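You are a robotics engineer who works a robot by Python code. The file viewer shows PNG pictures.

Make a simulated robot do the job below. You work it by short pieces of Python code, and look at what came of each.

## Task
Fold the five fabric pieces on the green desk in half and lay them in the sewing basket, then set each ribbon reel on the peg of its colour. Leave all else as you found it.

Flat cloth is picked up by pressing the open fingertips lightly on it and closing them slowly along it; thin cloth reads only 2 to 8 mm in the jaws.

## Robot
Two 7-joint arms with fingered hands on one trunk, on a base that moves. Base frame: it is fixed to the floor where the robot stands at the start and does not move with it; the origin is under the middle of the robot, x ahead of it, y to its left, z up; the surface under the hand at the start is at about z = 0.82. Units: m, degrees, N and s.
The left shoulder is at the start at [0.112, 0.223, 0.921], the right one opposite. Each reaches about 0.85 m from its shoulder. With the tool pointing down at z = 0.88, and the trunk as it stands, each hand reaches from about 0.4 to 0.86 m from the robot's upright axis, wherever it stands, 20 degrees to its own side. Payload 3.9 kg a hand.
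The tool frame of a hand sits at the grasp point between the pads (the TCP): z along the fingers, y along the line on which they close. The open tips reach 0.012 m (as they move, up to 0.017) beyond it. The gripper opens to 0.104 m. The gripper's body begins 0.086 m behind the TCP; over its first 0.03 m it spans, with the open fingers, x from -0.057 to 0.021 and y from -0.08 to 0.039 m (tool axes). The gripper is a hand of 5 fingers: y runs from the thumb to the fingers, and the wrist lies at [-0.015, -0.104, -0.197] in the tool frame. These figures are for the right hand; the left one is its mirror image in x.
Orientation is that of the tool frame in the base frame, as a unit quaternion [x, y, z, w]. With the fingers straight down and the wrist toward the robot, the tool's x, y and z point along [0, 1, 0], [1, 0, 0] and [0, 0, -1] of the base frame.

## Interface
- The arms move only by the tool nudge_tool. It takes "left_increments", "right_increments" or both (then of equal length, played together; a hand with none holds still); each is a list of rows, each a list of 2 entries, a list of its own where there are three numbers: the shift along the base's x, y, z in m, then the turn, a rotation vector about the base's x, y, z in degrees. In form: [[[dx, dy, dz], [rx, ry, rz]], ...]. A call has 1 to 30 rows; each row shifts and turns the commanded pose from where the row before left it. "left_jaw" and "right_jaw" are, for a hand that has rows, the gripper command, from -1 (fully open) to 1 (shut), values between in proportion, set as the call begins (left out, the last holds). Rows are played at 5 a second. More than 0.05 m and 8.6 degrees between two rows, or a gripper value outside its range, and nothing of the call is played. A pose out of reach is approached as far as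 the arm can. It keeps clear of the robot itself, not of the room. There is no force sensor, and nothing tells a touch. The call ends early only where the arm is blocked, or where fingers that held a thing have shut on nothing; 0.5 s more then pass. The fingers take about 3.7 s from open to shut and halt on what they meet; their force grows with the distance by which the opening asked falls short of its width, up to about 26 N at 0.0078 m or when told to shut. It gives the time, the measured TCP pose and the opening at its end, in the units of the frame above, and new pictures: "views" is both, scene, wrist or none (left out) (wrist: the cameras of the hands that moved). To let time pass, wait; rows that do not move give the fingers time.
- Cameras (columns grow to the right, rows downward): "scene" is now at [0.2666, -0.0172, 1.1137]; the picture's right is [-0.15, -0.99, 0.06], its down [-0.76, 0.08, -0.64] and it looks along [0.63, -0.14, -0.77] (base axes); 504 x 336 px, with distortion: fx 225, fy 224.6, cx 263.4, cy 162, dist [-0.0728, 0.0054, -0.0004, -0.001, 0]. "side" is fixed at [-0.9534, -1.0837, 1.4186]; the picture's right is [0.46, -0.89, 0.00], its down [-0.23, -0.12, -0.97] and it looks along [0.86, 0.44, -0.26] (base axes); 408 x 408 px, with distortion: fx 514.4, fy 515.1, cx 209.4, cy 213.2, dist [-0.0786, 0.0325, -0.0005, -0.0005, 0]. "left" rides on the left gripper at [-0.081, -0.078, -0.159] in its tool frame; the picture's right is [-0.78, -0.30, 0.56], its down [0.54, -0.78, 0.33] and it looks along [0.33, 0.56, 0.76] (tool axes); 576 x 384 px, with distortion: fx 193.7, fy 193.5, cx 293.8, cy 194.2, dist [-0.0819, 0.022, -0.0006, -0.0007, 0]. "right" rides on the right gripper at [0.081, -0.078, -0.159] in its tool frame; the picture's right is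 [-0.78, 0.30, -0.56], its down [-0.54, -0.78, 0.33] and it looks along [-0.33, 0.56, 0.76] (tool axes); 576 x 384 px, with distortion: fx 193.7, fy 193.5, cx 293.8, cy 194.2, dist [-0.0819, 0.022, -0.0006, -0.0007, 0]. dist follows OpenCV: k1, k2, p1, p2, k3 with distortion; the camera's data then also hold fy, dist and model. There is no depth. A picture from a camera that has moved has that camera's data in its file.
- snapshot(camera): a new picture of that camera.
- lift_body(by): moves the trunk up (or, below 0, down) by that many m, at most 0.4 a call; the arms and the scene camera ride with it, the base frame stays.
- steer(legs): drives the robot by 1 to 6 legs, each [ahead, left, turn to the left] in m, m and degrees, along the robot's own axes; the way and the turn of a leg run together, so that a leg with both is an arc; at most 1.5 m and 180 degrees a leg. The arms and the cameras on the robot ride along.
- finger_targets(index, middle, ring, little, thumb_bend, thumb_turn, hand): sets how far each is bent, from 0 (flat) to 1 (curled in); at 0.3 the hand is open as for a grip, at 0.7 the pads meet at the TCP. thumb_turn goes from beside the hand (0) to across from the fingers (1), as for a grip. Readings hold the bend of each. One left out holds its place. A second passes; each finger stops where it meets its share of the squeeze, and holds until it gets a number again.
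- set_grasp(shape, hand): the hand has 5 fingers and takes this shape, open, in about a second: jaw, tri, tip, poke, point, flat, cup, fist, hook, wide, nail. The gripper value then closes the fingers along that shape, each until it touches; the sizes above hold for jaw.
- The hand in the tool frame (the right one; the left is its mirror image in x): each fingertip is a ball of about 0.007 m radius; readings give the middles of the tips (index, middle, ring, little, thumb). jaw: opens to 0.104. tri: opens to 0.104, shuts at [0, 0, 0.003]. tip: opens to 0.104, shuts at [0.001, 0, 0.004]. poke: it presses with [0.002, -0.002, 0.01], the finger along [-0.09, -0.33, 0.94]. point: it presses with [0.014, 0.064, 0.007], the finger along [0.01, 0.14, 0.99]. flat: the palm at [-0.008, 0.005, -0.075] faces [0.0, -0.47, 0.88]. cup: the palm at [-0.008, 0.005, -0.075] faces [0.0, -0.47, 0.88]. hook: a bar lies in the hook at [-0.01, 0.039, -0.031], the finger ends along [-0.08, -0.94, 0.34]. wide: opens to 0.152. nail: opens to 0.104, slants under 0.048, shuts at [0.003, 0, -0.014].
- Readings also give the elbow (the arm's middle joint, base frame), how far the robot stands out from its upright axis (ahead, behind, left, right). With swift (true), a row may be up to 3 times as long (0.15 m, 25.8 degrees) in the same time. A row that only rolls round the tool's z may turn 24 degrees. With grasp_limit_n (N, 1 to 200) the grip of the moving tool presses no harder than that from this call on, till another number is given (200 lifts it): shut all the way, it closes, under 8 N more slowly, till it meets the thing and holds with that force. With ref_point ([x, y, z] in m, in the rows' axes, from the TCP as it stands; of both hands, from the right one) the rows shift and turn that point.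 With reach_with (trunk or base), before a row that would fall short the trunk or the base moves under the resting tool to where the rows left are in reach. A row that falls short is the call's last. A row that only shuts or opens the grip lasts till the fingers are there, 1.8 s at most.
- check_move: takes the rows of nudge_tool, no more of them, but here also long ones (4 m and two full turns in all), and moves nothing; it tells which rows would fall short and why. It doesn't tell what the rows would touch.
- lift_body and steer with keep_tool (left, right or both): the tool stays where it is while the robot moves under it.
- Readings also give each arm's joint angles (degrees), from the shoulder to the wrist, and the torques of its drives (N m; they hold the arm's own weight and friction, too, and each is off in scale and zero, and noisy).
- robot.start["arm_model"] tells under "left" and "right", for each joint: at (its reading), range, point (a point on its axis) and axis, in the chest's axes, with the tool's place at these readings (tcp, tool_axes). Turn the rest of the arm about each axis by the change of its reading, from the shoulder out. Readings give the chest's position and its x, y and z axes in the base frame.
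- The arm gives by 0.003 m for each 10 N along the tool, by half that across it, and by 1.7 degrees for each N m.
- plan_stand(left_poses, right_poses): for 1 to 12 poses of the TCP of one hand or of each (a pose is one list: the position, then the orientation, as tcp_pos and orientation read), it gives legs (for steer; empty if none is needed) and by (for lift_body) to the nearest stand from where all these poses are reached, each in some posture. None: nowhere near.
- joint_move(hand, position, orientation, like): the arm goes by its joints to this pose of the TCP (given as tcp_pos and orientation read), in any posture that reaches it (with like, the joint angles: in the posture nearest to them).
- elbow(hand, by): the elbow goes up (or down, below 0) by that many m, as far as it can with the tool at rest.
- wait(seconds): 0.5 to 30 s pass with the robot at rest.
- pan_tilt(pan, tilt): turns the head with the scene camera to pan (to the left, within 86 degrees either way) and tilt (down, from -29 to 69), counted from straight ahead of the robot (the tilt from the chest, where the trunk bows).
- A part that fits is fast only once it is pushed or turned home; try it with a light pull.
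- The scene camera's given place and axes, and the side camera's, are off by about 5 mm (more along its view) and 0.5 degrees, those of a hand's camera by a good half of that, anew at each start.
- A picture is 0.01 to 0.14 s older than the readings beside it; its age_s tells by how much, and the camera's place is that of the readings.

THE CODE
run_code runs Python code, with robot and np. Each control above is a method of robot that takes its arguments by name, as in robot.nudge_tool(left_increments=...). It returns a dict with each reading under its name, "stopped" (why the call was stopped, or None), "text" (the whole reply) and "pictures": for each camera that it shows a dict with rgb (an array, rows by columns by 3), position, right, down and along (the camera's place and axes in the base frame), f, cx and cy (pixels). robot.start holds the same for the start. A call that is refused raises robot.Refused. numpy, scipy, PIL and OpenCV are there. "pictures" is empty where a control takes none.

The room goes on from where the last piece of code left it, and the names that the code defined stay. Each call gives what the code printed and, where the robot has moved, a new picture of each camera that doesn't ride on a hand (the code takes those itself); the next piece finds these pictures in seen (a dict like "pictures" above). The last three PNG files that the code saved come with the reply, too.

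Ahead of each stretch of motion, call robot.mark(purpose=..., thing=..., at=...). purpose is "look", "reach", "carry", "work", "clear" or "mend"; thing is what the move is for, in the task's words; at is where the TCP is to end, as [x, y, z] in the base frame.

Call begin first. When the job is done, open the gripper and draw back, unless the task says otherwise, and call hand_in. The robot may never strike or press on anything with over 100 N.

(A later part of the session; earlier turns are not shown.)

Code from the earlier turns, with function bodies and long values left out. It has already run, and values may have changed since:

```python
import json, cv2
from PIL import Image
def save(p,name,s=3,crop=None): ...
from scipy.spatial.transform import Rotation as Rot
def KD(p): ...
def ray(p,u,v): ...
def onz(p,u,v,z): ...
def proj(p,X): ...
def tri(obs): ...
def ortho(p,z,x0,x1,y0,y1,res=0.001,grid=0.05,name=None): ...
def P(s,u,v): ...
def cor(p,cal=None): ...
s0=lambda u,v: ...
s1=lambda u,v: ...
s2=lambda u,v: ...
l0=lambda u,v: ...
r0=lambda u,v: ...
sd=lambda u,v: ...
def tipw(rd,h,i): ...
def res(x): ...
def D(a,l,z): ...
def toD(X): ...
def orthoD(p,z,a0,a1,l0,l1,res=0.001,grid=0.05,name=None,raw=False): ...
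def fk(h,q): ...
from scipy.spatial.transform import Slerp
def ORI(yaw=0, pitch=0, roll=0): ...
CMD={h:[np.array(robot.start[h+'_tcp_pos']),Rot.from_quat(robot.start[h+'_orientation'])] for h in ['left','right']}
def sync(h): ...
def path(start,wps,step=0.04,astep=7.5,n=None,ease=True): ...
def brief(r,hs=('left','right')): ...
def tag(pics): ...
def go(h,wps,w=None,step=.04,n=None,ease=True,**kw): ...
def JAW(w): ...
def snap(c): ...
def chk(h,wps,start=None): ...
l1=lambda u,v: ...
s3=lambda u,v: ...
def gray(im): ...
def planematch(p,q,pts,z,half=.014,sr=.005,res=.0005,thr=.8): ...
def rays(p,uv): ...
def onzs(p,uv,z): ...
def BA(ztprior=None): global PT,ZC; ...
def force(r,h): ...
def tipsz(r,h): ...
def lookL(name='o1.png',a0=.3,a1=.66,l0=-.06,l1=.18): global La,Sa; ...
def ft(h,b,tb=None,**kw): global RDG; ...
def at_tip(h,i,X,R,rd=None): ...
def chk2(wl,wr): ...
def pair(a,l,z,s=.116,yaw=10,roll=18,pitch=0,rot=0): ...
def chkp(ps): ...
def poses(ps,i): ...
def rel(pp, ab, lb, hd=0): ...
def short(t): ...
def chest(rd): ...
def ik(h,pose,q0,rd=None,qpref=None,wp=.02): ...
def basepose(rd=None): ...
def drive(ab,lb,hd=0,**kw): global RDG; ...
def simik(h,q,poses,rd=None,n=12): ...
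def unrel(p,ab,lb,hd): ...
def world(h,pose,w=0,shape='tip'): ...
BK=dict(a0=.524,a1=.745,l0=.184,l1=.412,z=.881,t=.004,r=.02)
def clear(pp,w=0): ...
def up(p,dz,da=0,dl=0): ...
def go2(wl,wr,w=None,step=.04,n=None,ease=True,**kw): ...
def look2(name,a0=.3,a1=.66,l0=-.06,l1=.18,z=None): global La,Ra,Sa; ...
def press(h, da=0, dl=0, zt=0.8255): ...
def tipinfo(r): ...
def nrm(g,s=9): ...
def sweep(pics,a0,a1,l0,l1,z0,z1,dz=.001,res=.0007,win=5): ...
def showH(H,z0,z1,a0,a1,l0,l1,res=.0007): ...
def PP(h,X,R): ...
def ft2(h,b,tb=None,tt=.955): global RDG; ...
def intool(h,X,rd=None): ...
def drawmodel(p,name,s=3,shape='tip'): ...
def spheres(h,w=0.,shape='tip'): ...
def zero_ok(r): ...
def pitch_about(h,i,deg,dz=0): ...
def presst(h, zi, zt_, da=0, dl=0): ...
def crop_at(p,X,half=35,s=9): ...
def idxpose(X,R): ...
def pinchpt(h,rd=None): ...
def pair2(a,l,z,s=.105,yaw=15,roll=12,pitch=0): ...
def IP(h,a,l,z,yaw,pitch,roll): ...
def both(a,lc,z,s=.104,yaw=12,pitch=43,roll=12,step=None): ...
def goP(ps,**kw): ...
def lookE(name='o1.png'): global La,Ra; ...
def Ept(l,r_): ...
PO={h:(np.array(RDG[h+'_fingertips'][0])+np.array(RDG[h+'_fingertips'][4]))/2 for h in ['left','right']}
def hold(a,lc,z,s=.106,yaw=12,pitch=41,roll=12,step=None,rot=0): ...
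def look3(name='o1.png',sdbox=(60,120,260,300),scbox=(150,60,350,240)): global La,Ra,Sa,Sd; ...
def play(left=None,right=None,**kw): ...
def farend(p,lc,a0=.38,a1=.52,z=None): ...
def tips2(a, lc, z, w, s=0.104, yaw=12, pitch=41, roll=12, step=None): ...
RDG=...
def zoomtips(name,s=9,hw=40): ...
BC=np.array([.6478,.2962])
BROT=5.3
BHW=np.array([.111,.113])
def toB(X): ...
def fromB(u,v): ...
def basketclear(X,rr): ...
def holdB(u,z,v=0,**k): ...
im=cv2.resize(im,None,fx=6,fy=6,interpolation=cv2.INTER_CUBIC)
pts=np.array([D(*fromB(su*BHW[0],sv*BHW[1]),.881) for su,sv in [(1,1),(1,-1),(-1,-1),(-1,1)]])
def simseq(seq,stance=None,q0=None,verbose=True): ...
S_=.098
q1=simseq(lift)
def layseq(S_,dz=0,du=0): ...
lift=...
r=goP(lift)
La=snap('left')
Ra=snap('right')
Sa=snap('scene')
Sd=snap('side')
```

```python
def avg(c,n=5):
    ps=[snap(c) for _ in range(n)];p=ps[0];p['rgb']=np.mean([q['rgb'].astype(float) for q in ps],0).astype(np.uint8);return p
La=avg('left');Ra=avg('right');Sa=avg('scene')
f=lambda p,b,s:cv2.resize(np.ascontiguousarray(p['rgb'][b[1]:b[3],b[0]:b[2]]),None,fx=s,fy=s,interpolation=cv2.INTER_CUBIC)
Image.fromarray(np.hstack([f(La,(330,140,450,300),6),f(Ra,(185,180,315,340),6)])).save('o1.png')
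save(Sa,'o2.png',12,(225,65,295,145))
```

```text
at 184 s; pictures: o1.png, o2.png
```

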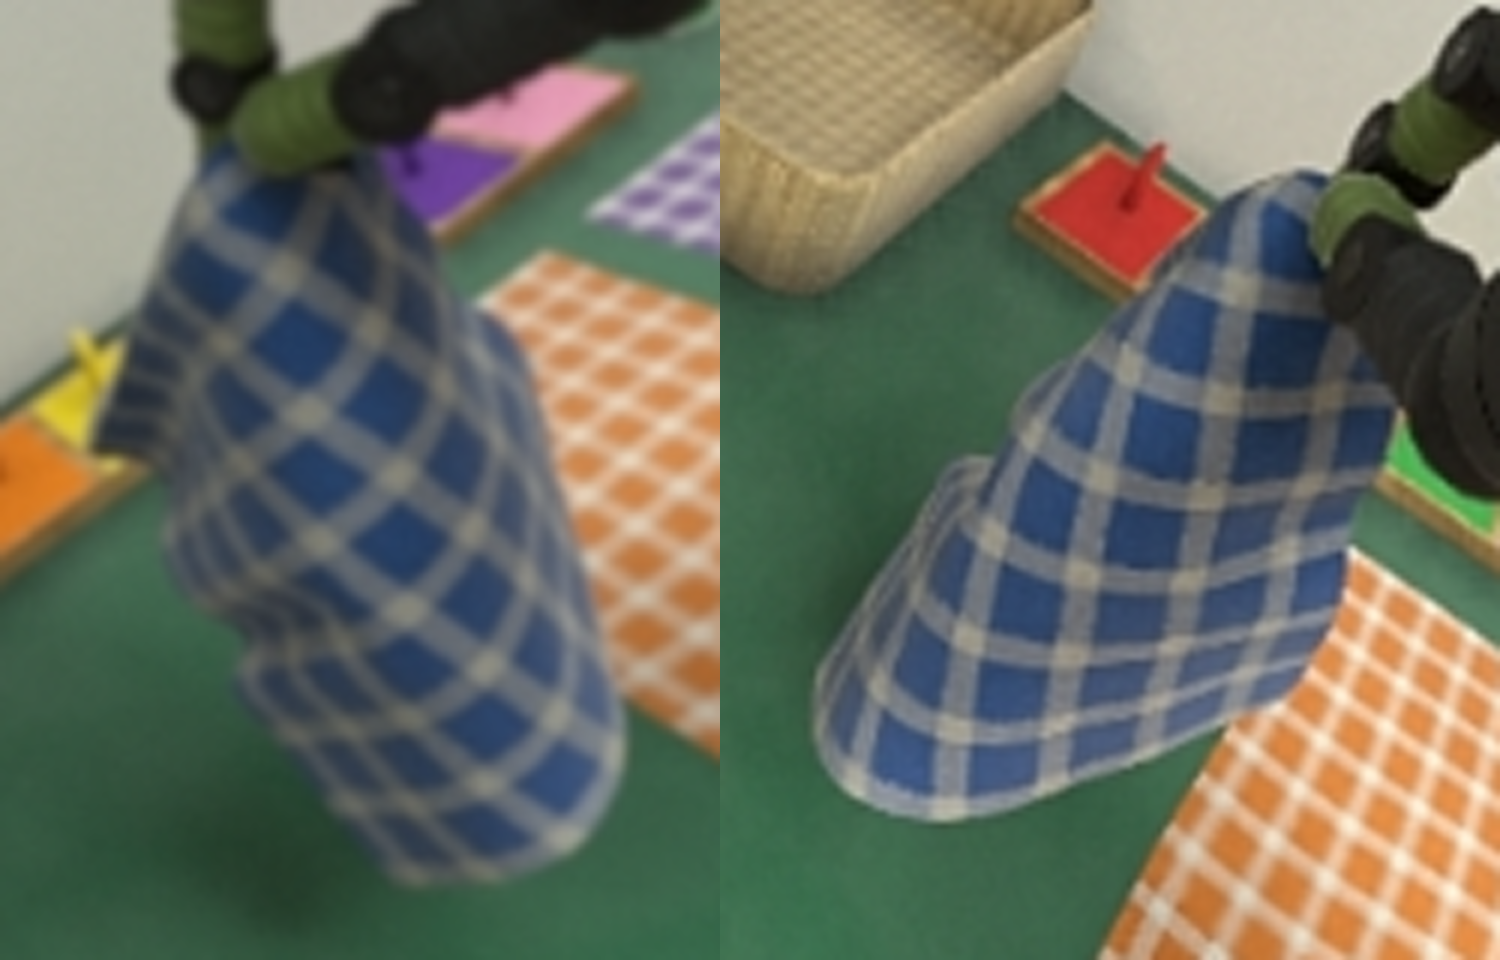

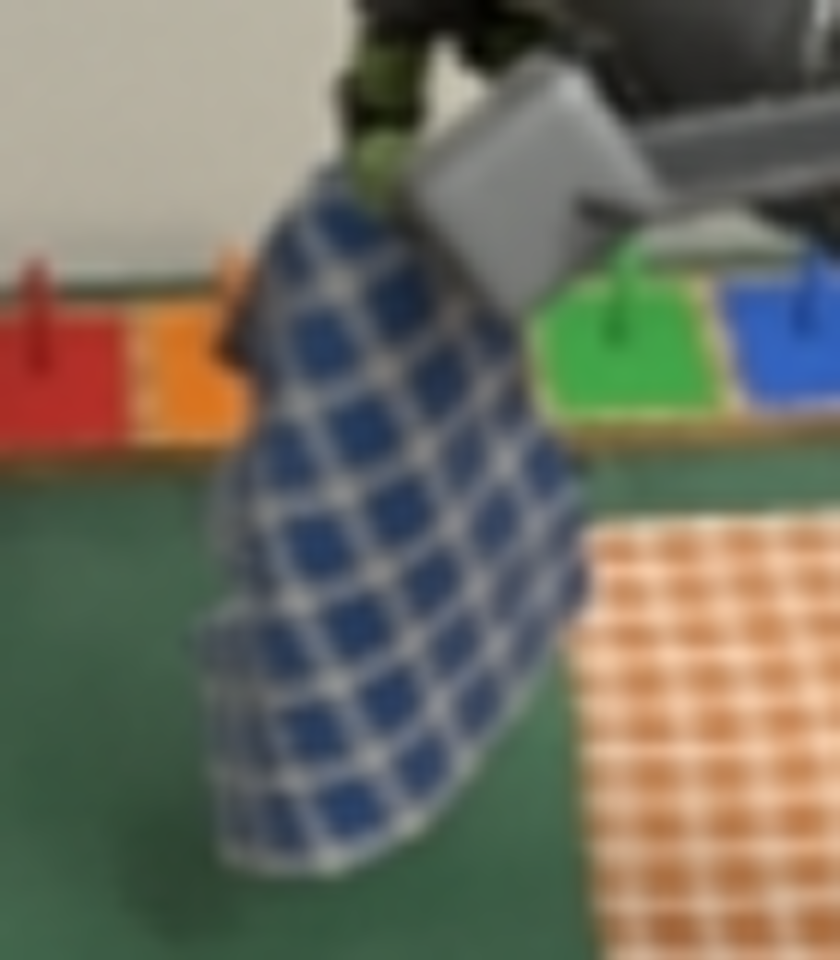

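```python
cL=lambda x,y:(cor(La),330+(x+.5)/6-.5,140+(y+.5)/6-.5)
cR=lambda x,y:(cor(Ra),185+(x-720+.5)/6-.5,180+(y+.5)/6-.5)
cS=lambda x,y:(cor(Sa),225+(x+.5)/12-.5,65+(y+.5)/12-.5)
pr_=pinchpt('right');print('pinch',pr_)
for nm,obs in [('flap',[cL(95,445),cS(222,355)]),('c2',[cL(238,685),cS(193,635)]),('c2R',[cL(238,685),cS(193,635),cR(985,458)]),('mid',[cL(165,535),cS(208,520)]),('midR',[cL(165,535),cS(208,520),cR(1012,410)]),
  ('low',[cL(400,882),cS(222,858)]),('rc',[cL(490,315),cS(590,520)]),('rc2',[cL(490,315),cR(1340,620)]),('rc3',[cS(590,590),cR(1295,695)])]:
    X,res=tri(obs);X=toD(X);print(nm,X.round(3),res,'dist',np.linalg.norm(X-pr_).round(3))
for p in (La,Ra,Sa):print(toD(p['position']).round(3))
```

```text
pinch [0.4333 0.03   1.0594]
flap [0.503 0.063 0.972] [0.0002, 0.0002] dist 0.117
c2 [0.451 0.074 0.93 ] [0.0006, 0.0006] dist 0.138
c2R [0.466 0.071 0.917] [0.003, 0.0034, 0.0036] dist 0.151
mid [0.478 0.066 0.949] [0.006, 0.006] dist 0.124
midR [0.459 0.068 0.96 ] [0.0106, 0.0027, 0.0082] dist 0.11
low [0.415 0.071 0.891] [0.0002, 0.0002] dist 0.175
rc [ 0.454 -0.021  0.964] [0.0071, 0.0071] dist 0.11
rc2 [ 0.449 -0.018  0.972] [0.0044, 0.0044] dist 0.101
rc3 [ 0.446 -0.021  0.941] [0.0018, 0.0018] dist 0.129
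[0.263 0.127 1.158]
[0.263 0.027 1.159]
[-0.048  0.072  1.354]
at 184 s; pictures: none, as the robot has not moved
```

```python
def holdh(h,X,yaw,pitch,roll,po=None):
    sg=1 if h=='left' else -1;R=ORI(-sg*yaw,pitch,-sg*roll);return (D(*X)-R.apply(PO[h] if po is None else po),R)
POc={'left':np.array([-.006,0,.003]),'right':np.array([.006,0,.003])}
Rg=holdh('right',(.43,.02,1.01),76,30,10)
Lpre=holdh('left',(.425,.135,.975),10,20,42,POc['left']);Lg=holdh('left',(.434,.075,.93),10,20,42,POc['left'])
simseq([(Lpre,Rg),(Lg,Rg)]);print(clear((Lg,Rg),.05))
for t in (.25,.5,.75):
    mid=lambda A,B:(A[0]+(B[0]-A[0])*t,Slerp([0,1],Rot.concatenate([A[1],B[1]]))([t])[0])
    print(clear((mid(CMD['left'],Lpre),mid(CMD['right'],Rg)),.03))
```

```text
l q[63, 44, -63, 99, 63, -28, 50] e0.000 el[0.1, 0.52, 1.03] lamp0.30 r q[74, 30, -57, 62, 124, -68, -57] e0.000 el[0.16, -0.29, 1.07] | hands 0.106 (5, 5) basket L 0.119(13) R 0.232(5) low 0.966 wall 0.266
 l q[58, 34, -63, 93, 49, -28, 55] e0.000 el[0.11, 0.47, 1.0] lamp0.33 r q[74, 30, -57, 62, 124, -68, -57] e0.000 el[0.16, -0.29, 1.07] | hands 0.072 (7, 5) basket L 0.097(13) R 0.232(5) low 0.921 wall 0.266
hands 0.063 (7, 5) basket L 0.097(13) R 0.223(5) low 0.917 wall 0.266
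hands 0.079 (5, 5) basket L 0.193(5) R 0.243(5) low 1.020 wall 0.299
hands 0.082 (5, 5) basket L 0.169(13) R 0.236(5) low 1.002 wall 0.287
hands 0.086 (5, 5) basket L 0.143(13) R 0.231(5) low 0.984 wall 0.276
at 184 s; pictures: none, as the robot has not moved
```

```python
robot.mark(purpose='mend',thing='folded blue fabric piece',at=list(map(float,Lpre[0])))
a=path(CMD['left'],[Lpre],n=11);b=path(CMD['right'],[Rg],n=11)
r=play(left=a,right=b,lj=JAW(.05));tipinfo(r)
def trio(name='o1.png',X=None,hw=80,s=5):
    global La,Ra,Sa
    La=avg('left',3);Ra=avg('right',3);Sa=avg('scene',3);o=[];global CR;CR={}
    for p,k in ((La,1),(Ra,1),(Sa,2)):
        u,v=proj(cor(p),D(*X));h=hw//k;H,W=p['rgb'].shape[:2]
        u0=int(np.clip(u-h,0,W-2*h));v0=int(np.clip(v-h,0,H-2*h));CR[p['cam']]=(p,u0,v0,s*k)
        o.append(cv2.resize(np.ascontiguousarray(p['rgb'][v0:v0+2*h,u0:u0+2*h]),None,fx=s*k,fy=s*k,interpolation=cv2.INTER_CUBIC))
    Image.fromarray(np.hstack(o[:2])).save(name);Image.fromarray(o[2]).save(name.replace('.png','s.png'))
    CR['off']=o[0].shape[1]
def ob(c,x,y):
    p,u0,v0,s=CR[c]
    if c=='right':x-=CR['off']
    return (cor(p),u0+(x+.5)/s-.5,v0+(y+.5)/s-.5)
trio('o1.png',(.43,.05,.94))
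```

```text
left t 187.3 desk [0.4272 0.1409 0.9734] err [ 0.0004 -0.0004  0.0001] rot [ 0.2 -0.1  0. ] w 0.049 q [62.9, 44.8, -63.5, 99.8, 61.8, -28.2, 50.4] elb [0.09 0.52 1.04]
right t 187.3 desk [0.4348 0.0092 1.0055] err [ 0.0003 -0.0007 -0.0002] rot [-0.1  0.3  0. ] w 0.0 q [73.6, 29.3, -55.2, 62.2, 122.3, -68.7, -55.9] elb [ 0.16 -0.29  1.06]
left w 0.049 [0.5, 0.93, 0.95, 0.96, 0.51, 1.0] idx [0.4578 0.1332 0.9816] th [0.3972 0.1446 0.9602] dz 0.0001
right w 0.0 [0.59, 1.0, 1.0, 1.0, 0.78, 1.0] idx [0.4319 0.0284 1.0109] th [0.4297 0.0162 1.0178] dz -0.0002
at 187 s; pictures: scene, side, o1.png, o1s.png
```

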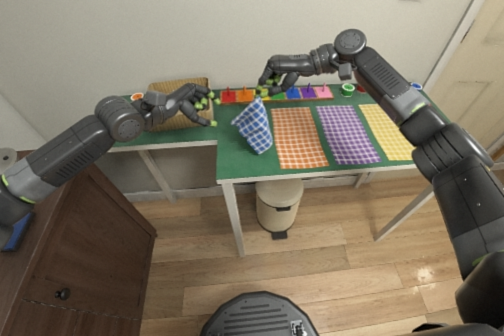

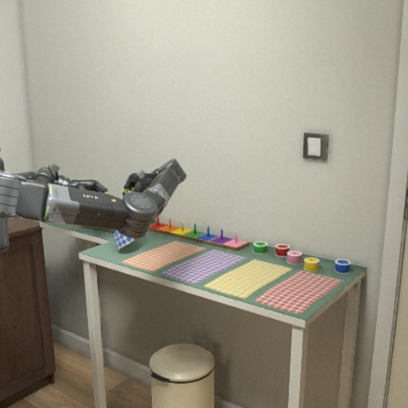

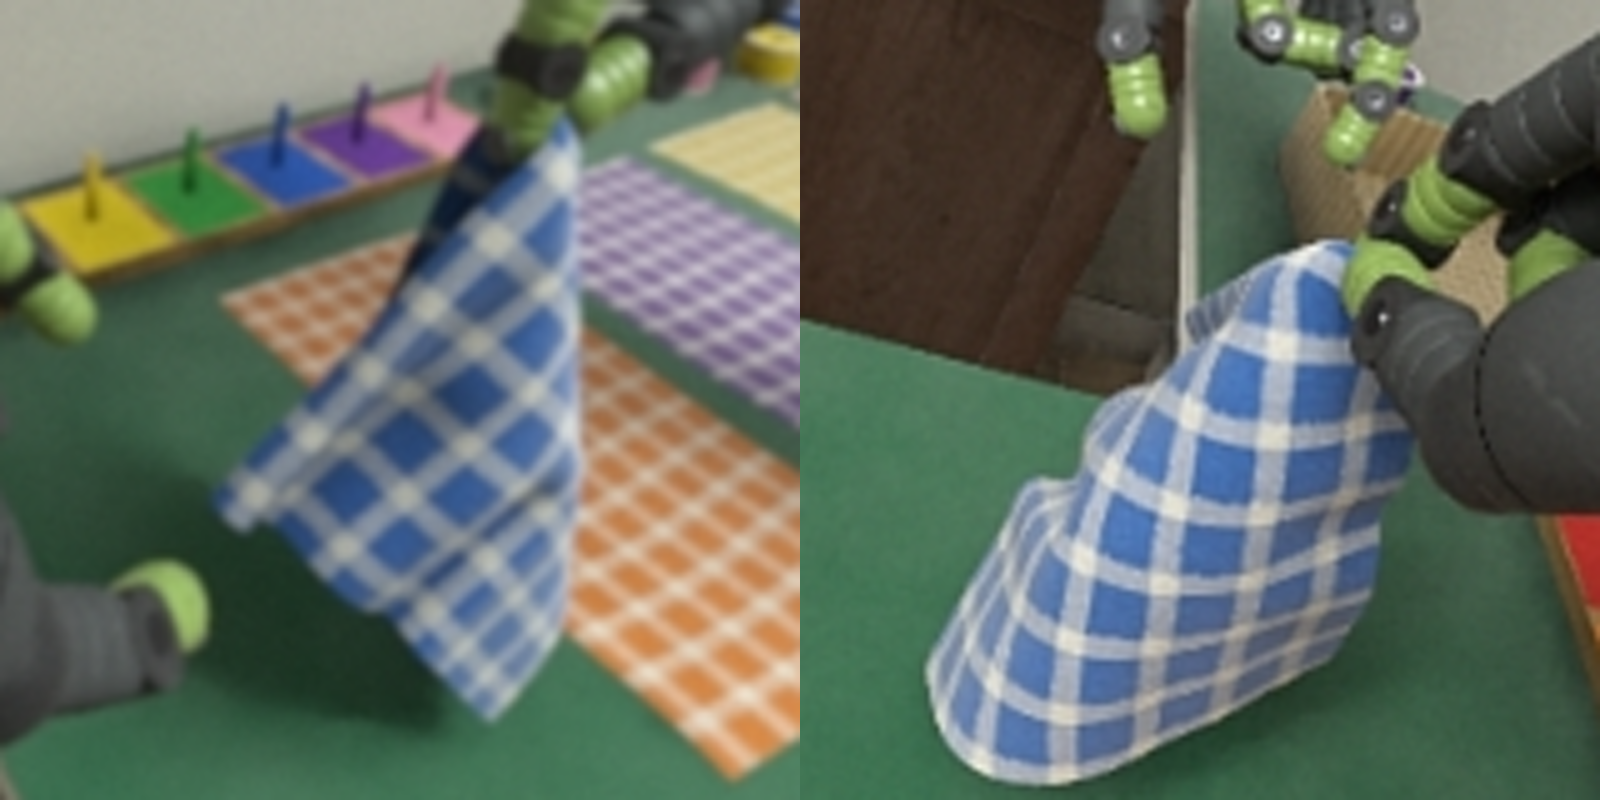

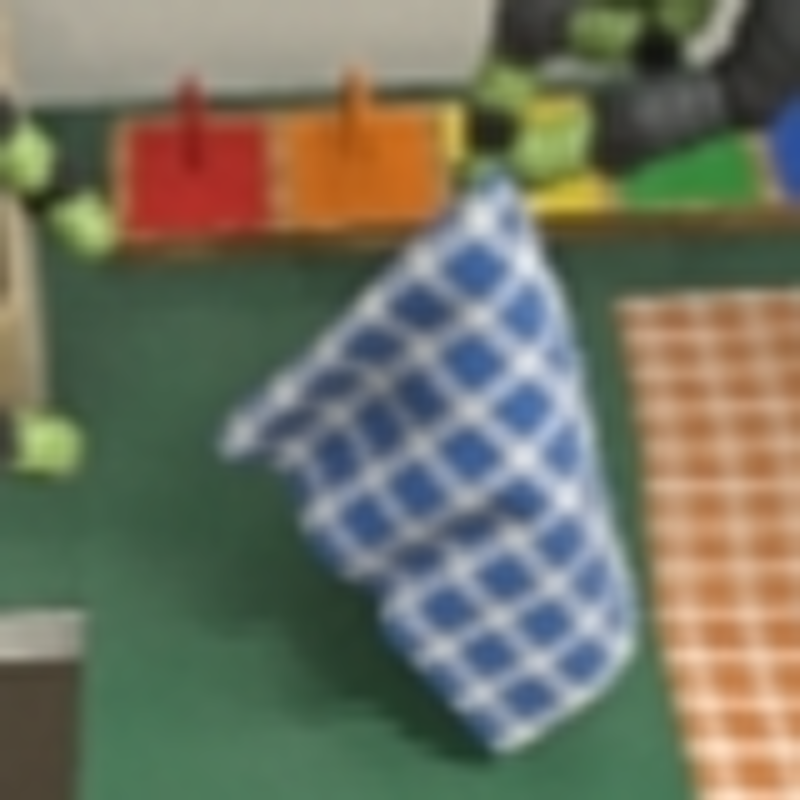

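```python
for nm,L_,S2 in [('corner',(213,500),(218,447)),('x1',(255,495),(238,432)),('x2',(310,437),(288,386)),('x3',(368,372),(338,340)),('p1',(345,548),(322,522)),('p2',(395,492),(380,480)),('p0',(362,462),(350,430)),('p3',(412,410),(400,380)),('low',(490,718),(497,755)),('top',(490,243),(425,258))]:
    X,res=tri([ob('left',*L_),ob('scene',*S2)]);X=toD(X);print(nm,X.round(4),res,np.linalg.norm(X-pinchpt('right')).round(3))
X,res=tri([ob('left',213,500),ob('scene',218,447),ob('right',1188,315)]);print(toD(X),res)
X,res=tri([ob('left',235,530),ob('scene',228,460),ob('right',1192,340)]);print(toD(X),res)
```

```text
corner [0.4367 0.1034 0.9252] [0.0018, 0.0018] 0.121
x1 [0.4287 0.0976 0.9347] [0.0003, 0.0003] 0.11
x2 [0.429  0.0832 0.9482] [0.0015, 0.0015] 0.09
x3 [0.4287 0.0688 0.9627] [0.0019, 0.0019] 0.069
p1 [0.417  0.0759 0.9122] [0.0014, 0.0014] 0.116
p2 [0.4195 0.0595 0.923 ] [0.0003, 0.0003] 0.099
p0 [0.4257 0.0673 0.9345] [0.0013, 0.0013] 0.092
p3 [0.4265 0.0535 0.9478] [0.0034, 0.0034] 0.074
low [0.3887 0.03   0.8387] [0.0005, 0.0005] 0.181
top [0.4229 0.0447 0.9932] [0.0011, 0.0011] 0.032
[0.4351 0.103  0.9246] [0.0033, 0.001, 0.0033]
[0.4355 0.0995 0.9173] [0.0023, 0.0027, 0.0016]
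at 187 s; pictures: none, as the robot has not moved
```

```python
Lg=holdh('left',(.431,.0785,.933),10,12,42,POc['left'])
robot.mark(purpose='mend',thing='folded blue fabric piece',at=list(map(float,Lg[0])))
r=go('left',[Lg],step=.02);tipinfo(r)
trio('o1.png',(.43,.07,.94))
```

```text
left t 189.3 desk [0.4327 0.0845 0.9312] err [ 0.0001 -0.0004 -0.0001] rot [-0.2 -0.3 -0.1] w 0.049 q [62.6, 34.5, -65.2, 92.6, 58.4, -33.8, 54.8] elb [0.12 0.47 1.02]
left w 0.049 [0.5, 0.93, 0.95, 0.96, 0.51, 1.0] idx [0.4641 0.0766 0.9351] th [0.4012 0.0885 0.9222] dz -0.0001
right w 0.0 [0.59, 1.0, 1.0, 1.0, 0.78, 1.0] idx [0.4319 0.0278 1.0107] th [0.4297 0.0156 1.0176] dz -0.0004
at 189 s; pictures: scene, side, o1.png, o1s.png
```

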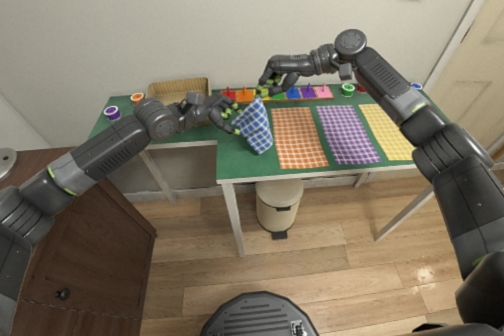

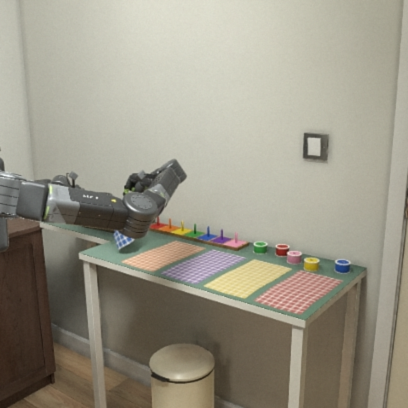

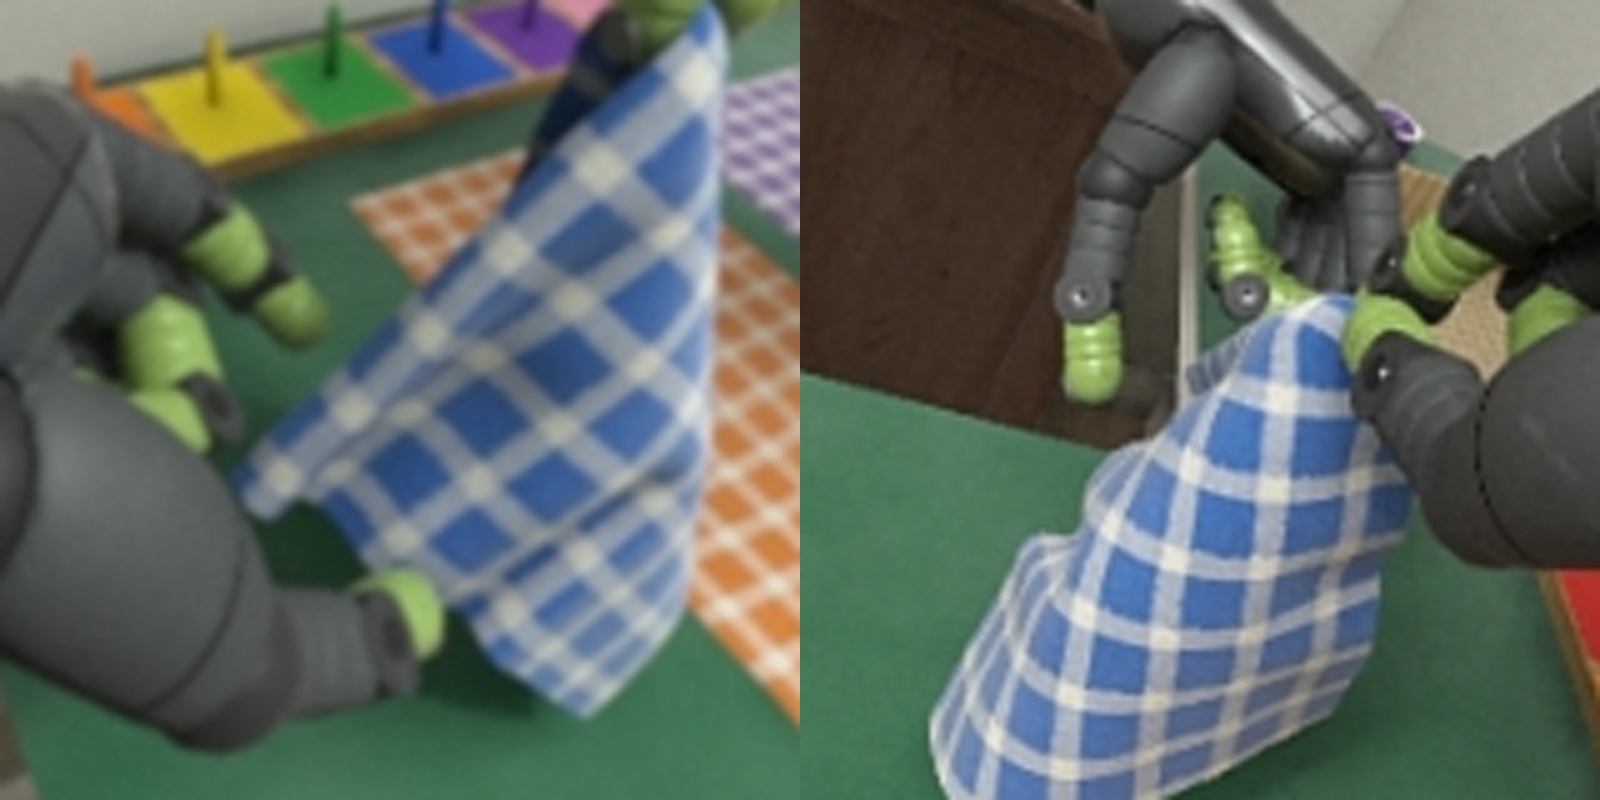

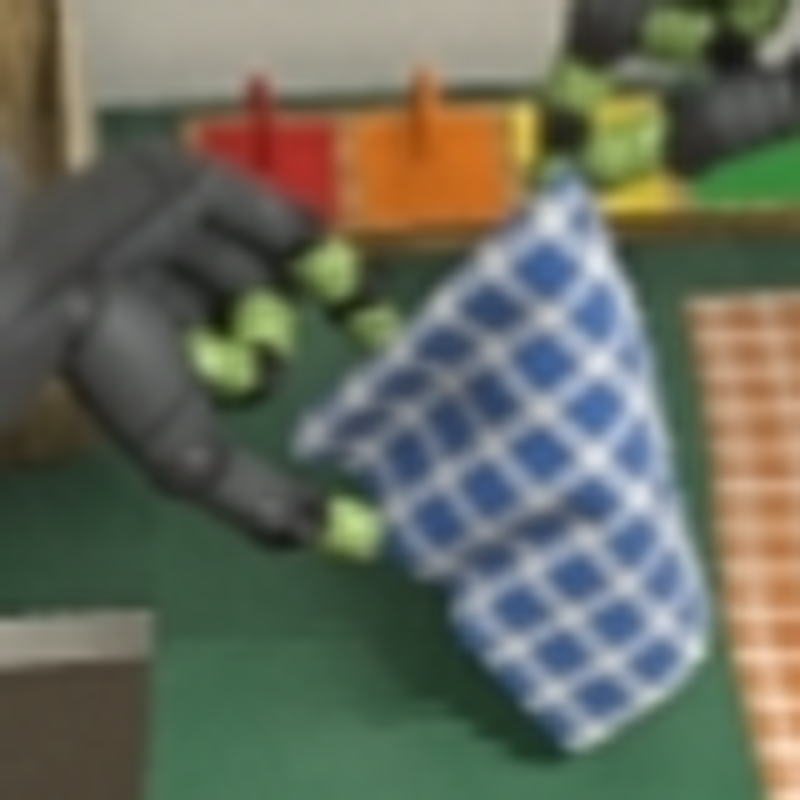

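```python
X=CMD['left'][0]+CMD['left'][1].apply(POc['left']);p,u0,v0,s=CR['left'];print((proj(cor(p),X)-[u0,v0]+.5)*s)
p,u0,v0,s=CR['scene'];print((proj(cor(p),X)-[u0,v0]+.5)*s)
r=ft2('left',.73,.74);tipinfo(r);print(r['left_fingertips'])
trio('o1.png',(.43,.07,.94))
```

```text
[363.4137 439.3904]
[376.867  428.9136]
left w 0.0 [0.7, 0.93, 0.95, 0.96, 0.72, 0.99] idx [0.4402 0.0766 0.9346] th [0.4262 0.0792 0.9326] dz -0.0001
right w 0.0 [0.59, 1.0, 1.0, 1.0, 0.78, 1.0] idx [0.4319 0.028  1.0107] th [0.4297 0.0158 1.0176] dz -0.0004
[[-0.0058, 0.0093, 0.0033], [0.0084, -0.0045, -0.0462], [0.0251, -0.0065, -0.0563], [0.0363, -0.008, -0.0622], [-0.0065, -0.0051, 0.0024]]
at 191 s; pictures: scene, side, o1.png, o1s.png
```

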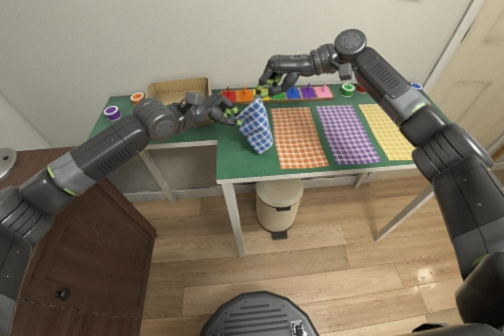

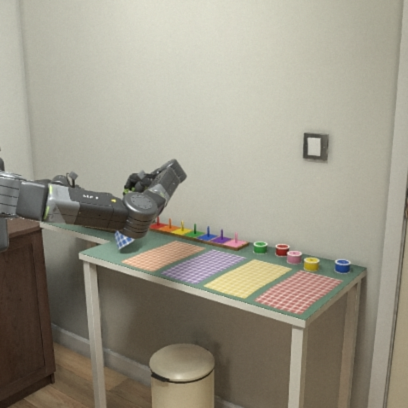

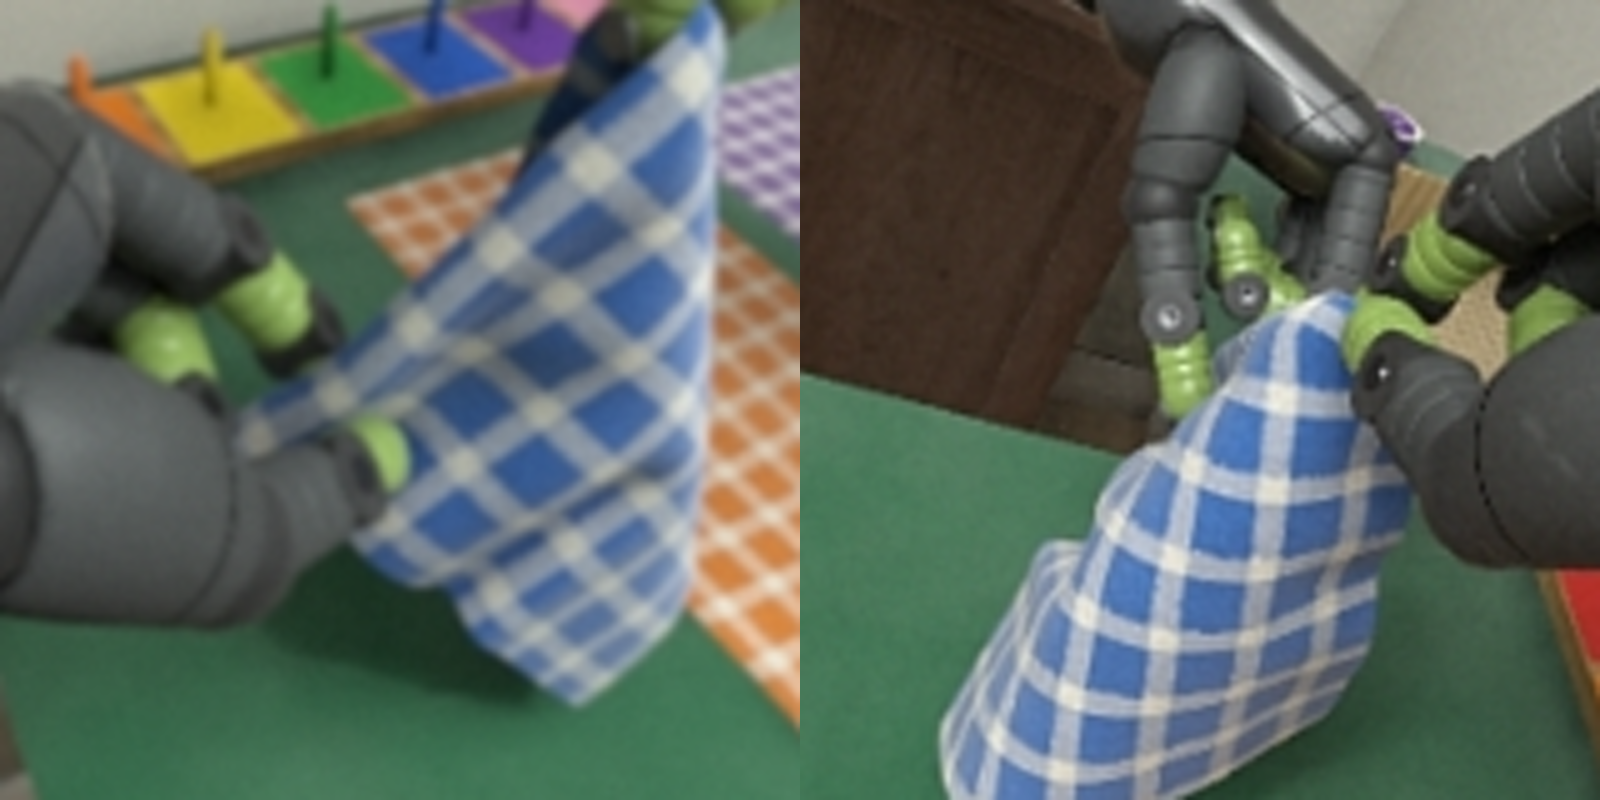

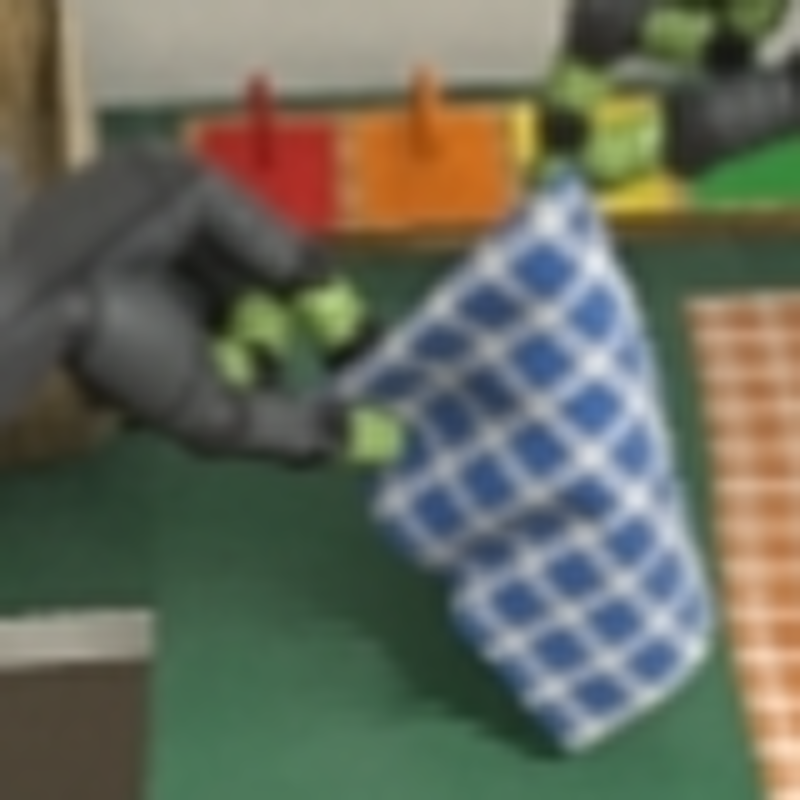

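```python
def setPO():
    for h in ['left','right']:
        f=np.array(RDG[h+'_fingertips']);PO[h]=(f[0]+f[4])/2
setPO();print(PO)
Lh=holdh('left',(.43,.122,1.046),16,24,10);Rh=holdh('right',(.43,.03,1.06),16,30,10)
simseq([(Lh,Rh)])
robot.mark(purpose='mend',thing='folded blue fabric piece',at=list(map(float,Rh[0])))
a=path(CMD['left'],[Lh],n=11);b=path(CMD['right'],[Rh],n=11)
r=play(left=a,right=b);tipinfo(r)
trio('o1.png',(.44,.075,.98),hw=100,s=4)
```

```text
{'left': array([-0.0061,  0.0021,  0.0029]), 'right': array([ 0.0073,  0.0146, -0.0006])}
 l q[79, 37, -67, 107, 41, -61, 57] e0.000 el[0.15, 0.48, 1.09] lamp0.30 r q[77, 41, -68, 113, 33, -57, 62] e0.000 el[0.13, -0.34, 1.09] | hands 0.059 (23, 23) basket L 0.205(5) R 0.255(5) low 1.043 wall 0.303
left t 193.5 desk [0.4297 0.1288 1.0463] err [ 0.0004 -0.0003 -0.0004] rot [ 0.2  0.1 -0.1] w 0.0 q [79.1, 36.8, -66.5, 107.5, 40.8, -61.3, 57.3] elb [0.14 0.48 1.09]
right t 193.5 desk [0.4208 0.0188 1.0502] err [-0.0001 -0.0011 -0.001 ] rot [0.1 0.3 0.2] w 0.0 q [75.6, 40.4, -65.4, 112.9, 33.7, -58.0, 60.5] elb [ 0.13 -0.34  1.08]
left w 0.0 [0.7, 0.93, 0.95, 0.96, 0.71, 0.99] idx [0.4357 0.1204 1.0475] th [0.4235 0.1239 1.0422] dz -0.0004
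right w 0.0 [0.59, 1.0, 1.0, 1.0, 0.79, 1.0] idx [0.4359 0.031  1.0555] th [0.4243 0.0268 1.0625] dz -0.001
at 194 s; pictures: scene, side, o1.png, o1s.png
```

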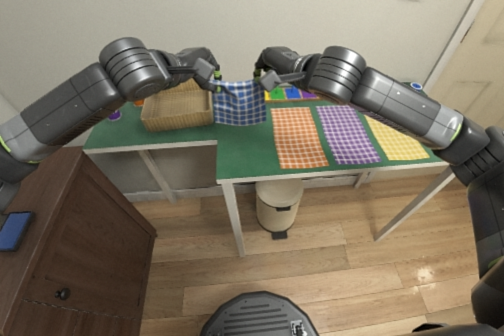

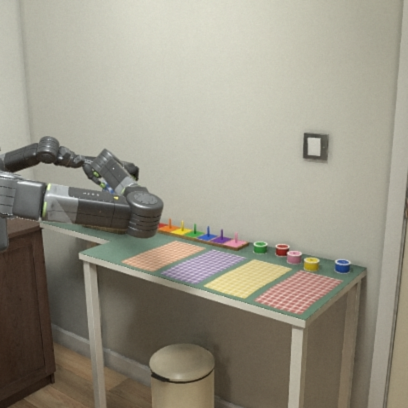

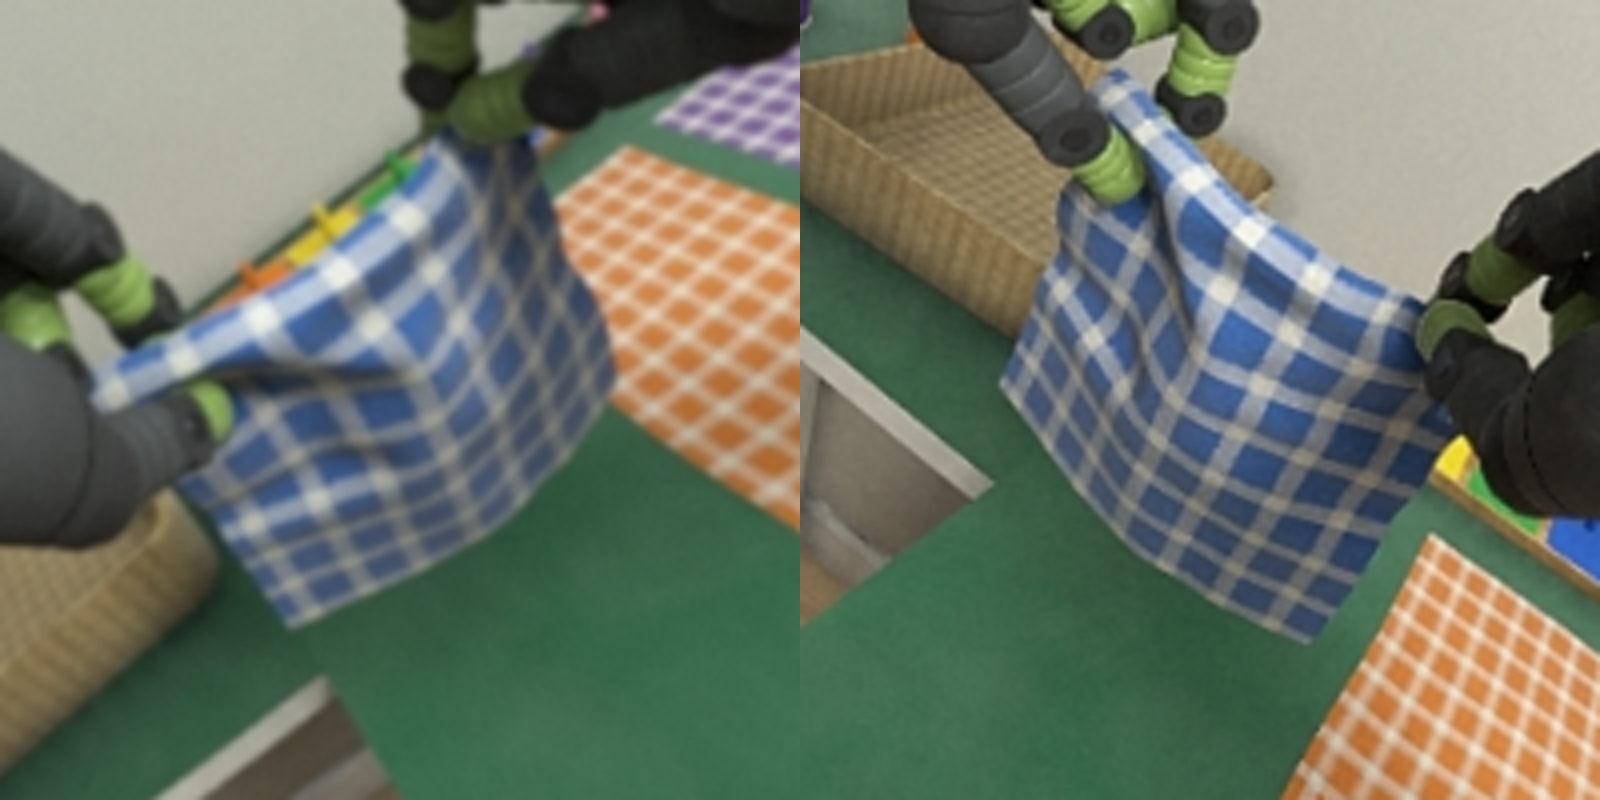

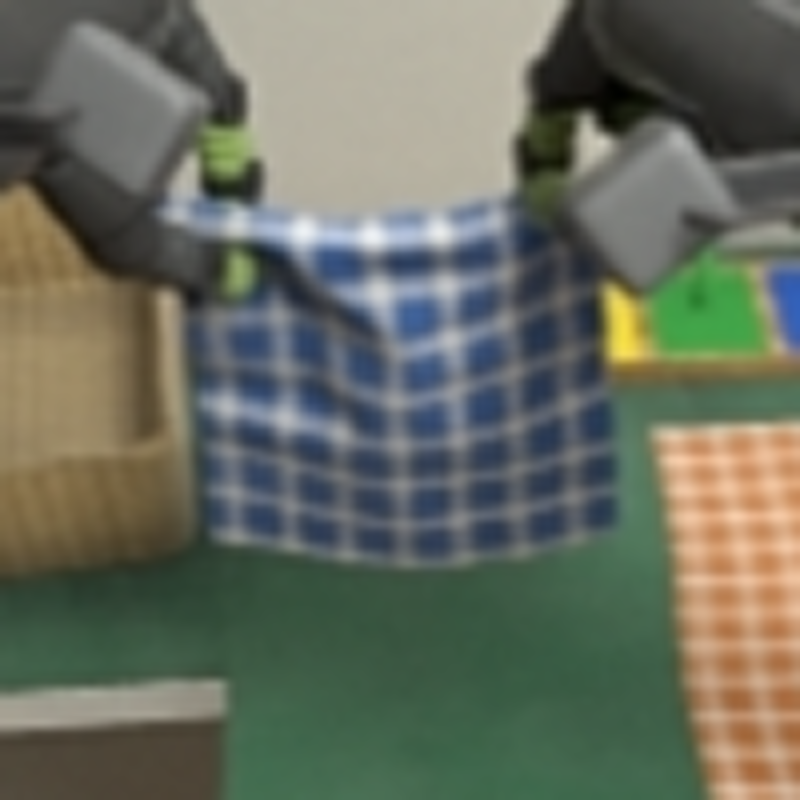

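```python
for o in [[ob('left',293,628),ob('right',1002,385),ob('scene',212,540)],[ob('left',615,385),ob('right',1310,642),ob('scene',618,530)],[ob('left',490,535),ob('right',1135,550),ob('scene',410,567)]]:
    X,res=tri(o);print(toD(X).round(4),res)
robot.mark(purpose='carry',thing='folded blue fabric piece',at=list(map(float,D(.585,.17,1.05))))
r=drive(.01,.11,11);brief(r);tipinfo(r)
Sa=snap('scene');save(Sa,'s0.png',3)
```

```text
[0.4404 0.1451 0.9261] [0.0021, 0.0019, 0.0013]
[0.4392 0.0036 0.9203] [0.0017, 0.001, 0.0011]
[0.4281 0.0736 0.9179] [0.0022, 0.0045, 0.0045]
base [ 0.0063  0.1054 11.    ] None t 196.1
left t 196.1 desk [0.5622 0.2703 1.047 ] err [0. 0. 0.] rot [0. 0. 0.] w 0.0 q [79.1, 36.8, -66.5, 107.5, 40.8, -61.3, 57.4] elb [0.21 0.56 1.09]
right t 196.1 desk [0.5746 0.1609 1.0508] err [0. 0. 0.] rot [0. 0. 0.] w 0.0 q [75.7, 40.4, -65.4, 113.0, 33.9, -58.1, 60.5] elb [ 0.36 -0.25  1.08]
left w 0.0 [0.7, 0.93, 0.95, 0.96, 0.71, 0.99] idx [0.5697 0.2632 1.0483] th [0.557  0.2643 1.0429] dz 0.0
right w 0.0 [0.59, 1.0, 1.0, 1.0, 0.79, 1.0] idx [0.587  0.1758 1.0561] th [0.5764 0.1694 1.0631] dz 0.0
at 196 s; pictures: scene, side, s0.png
```

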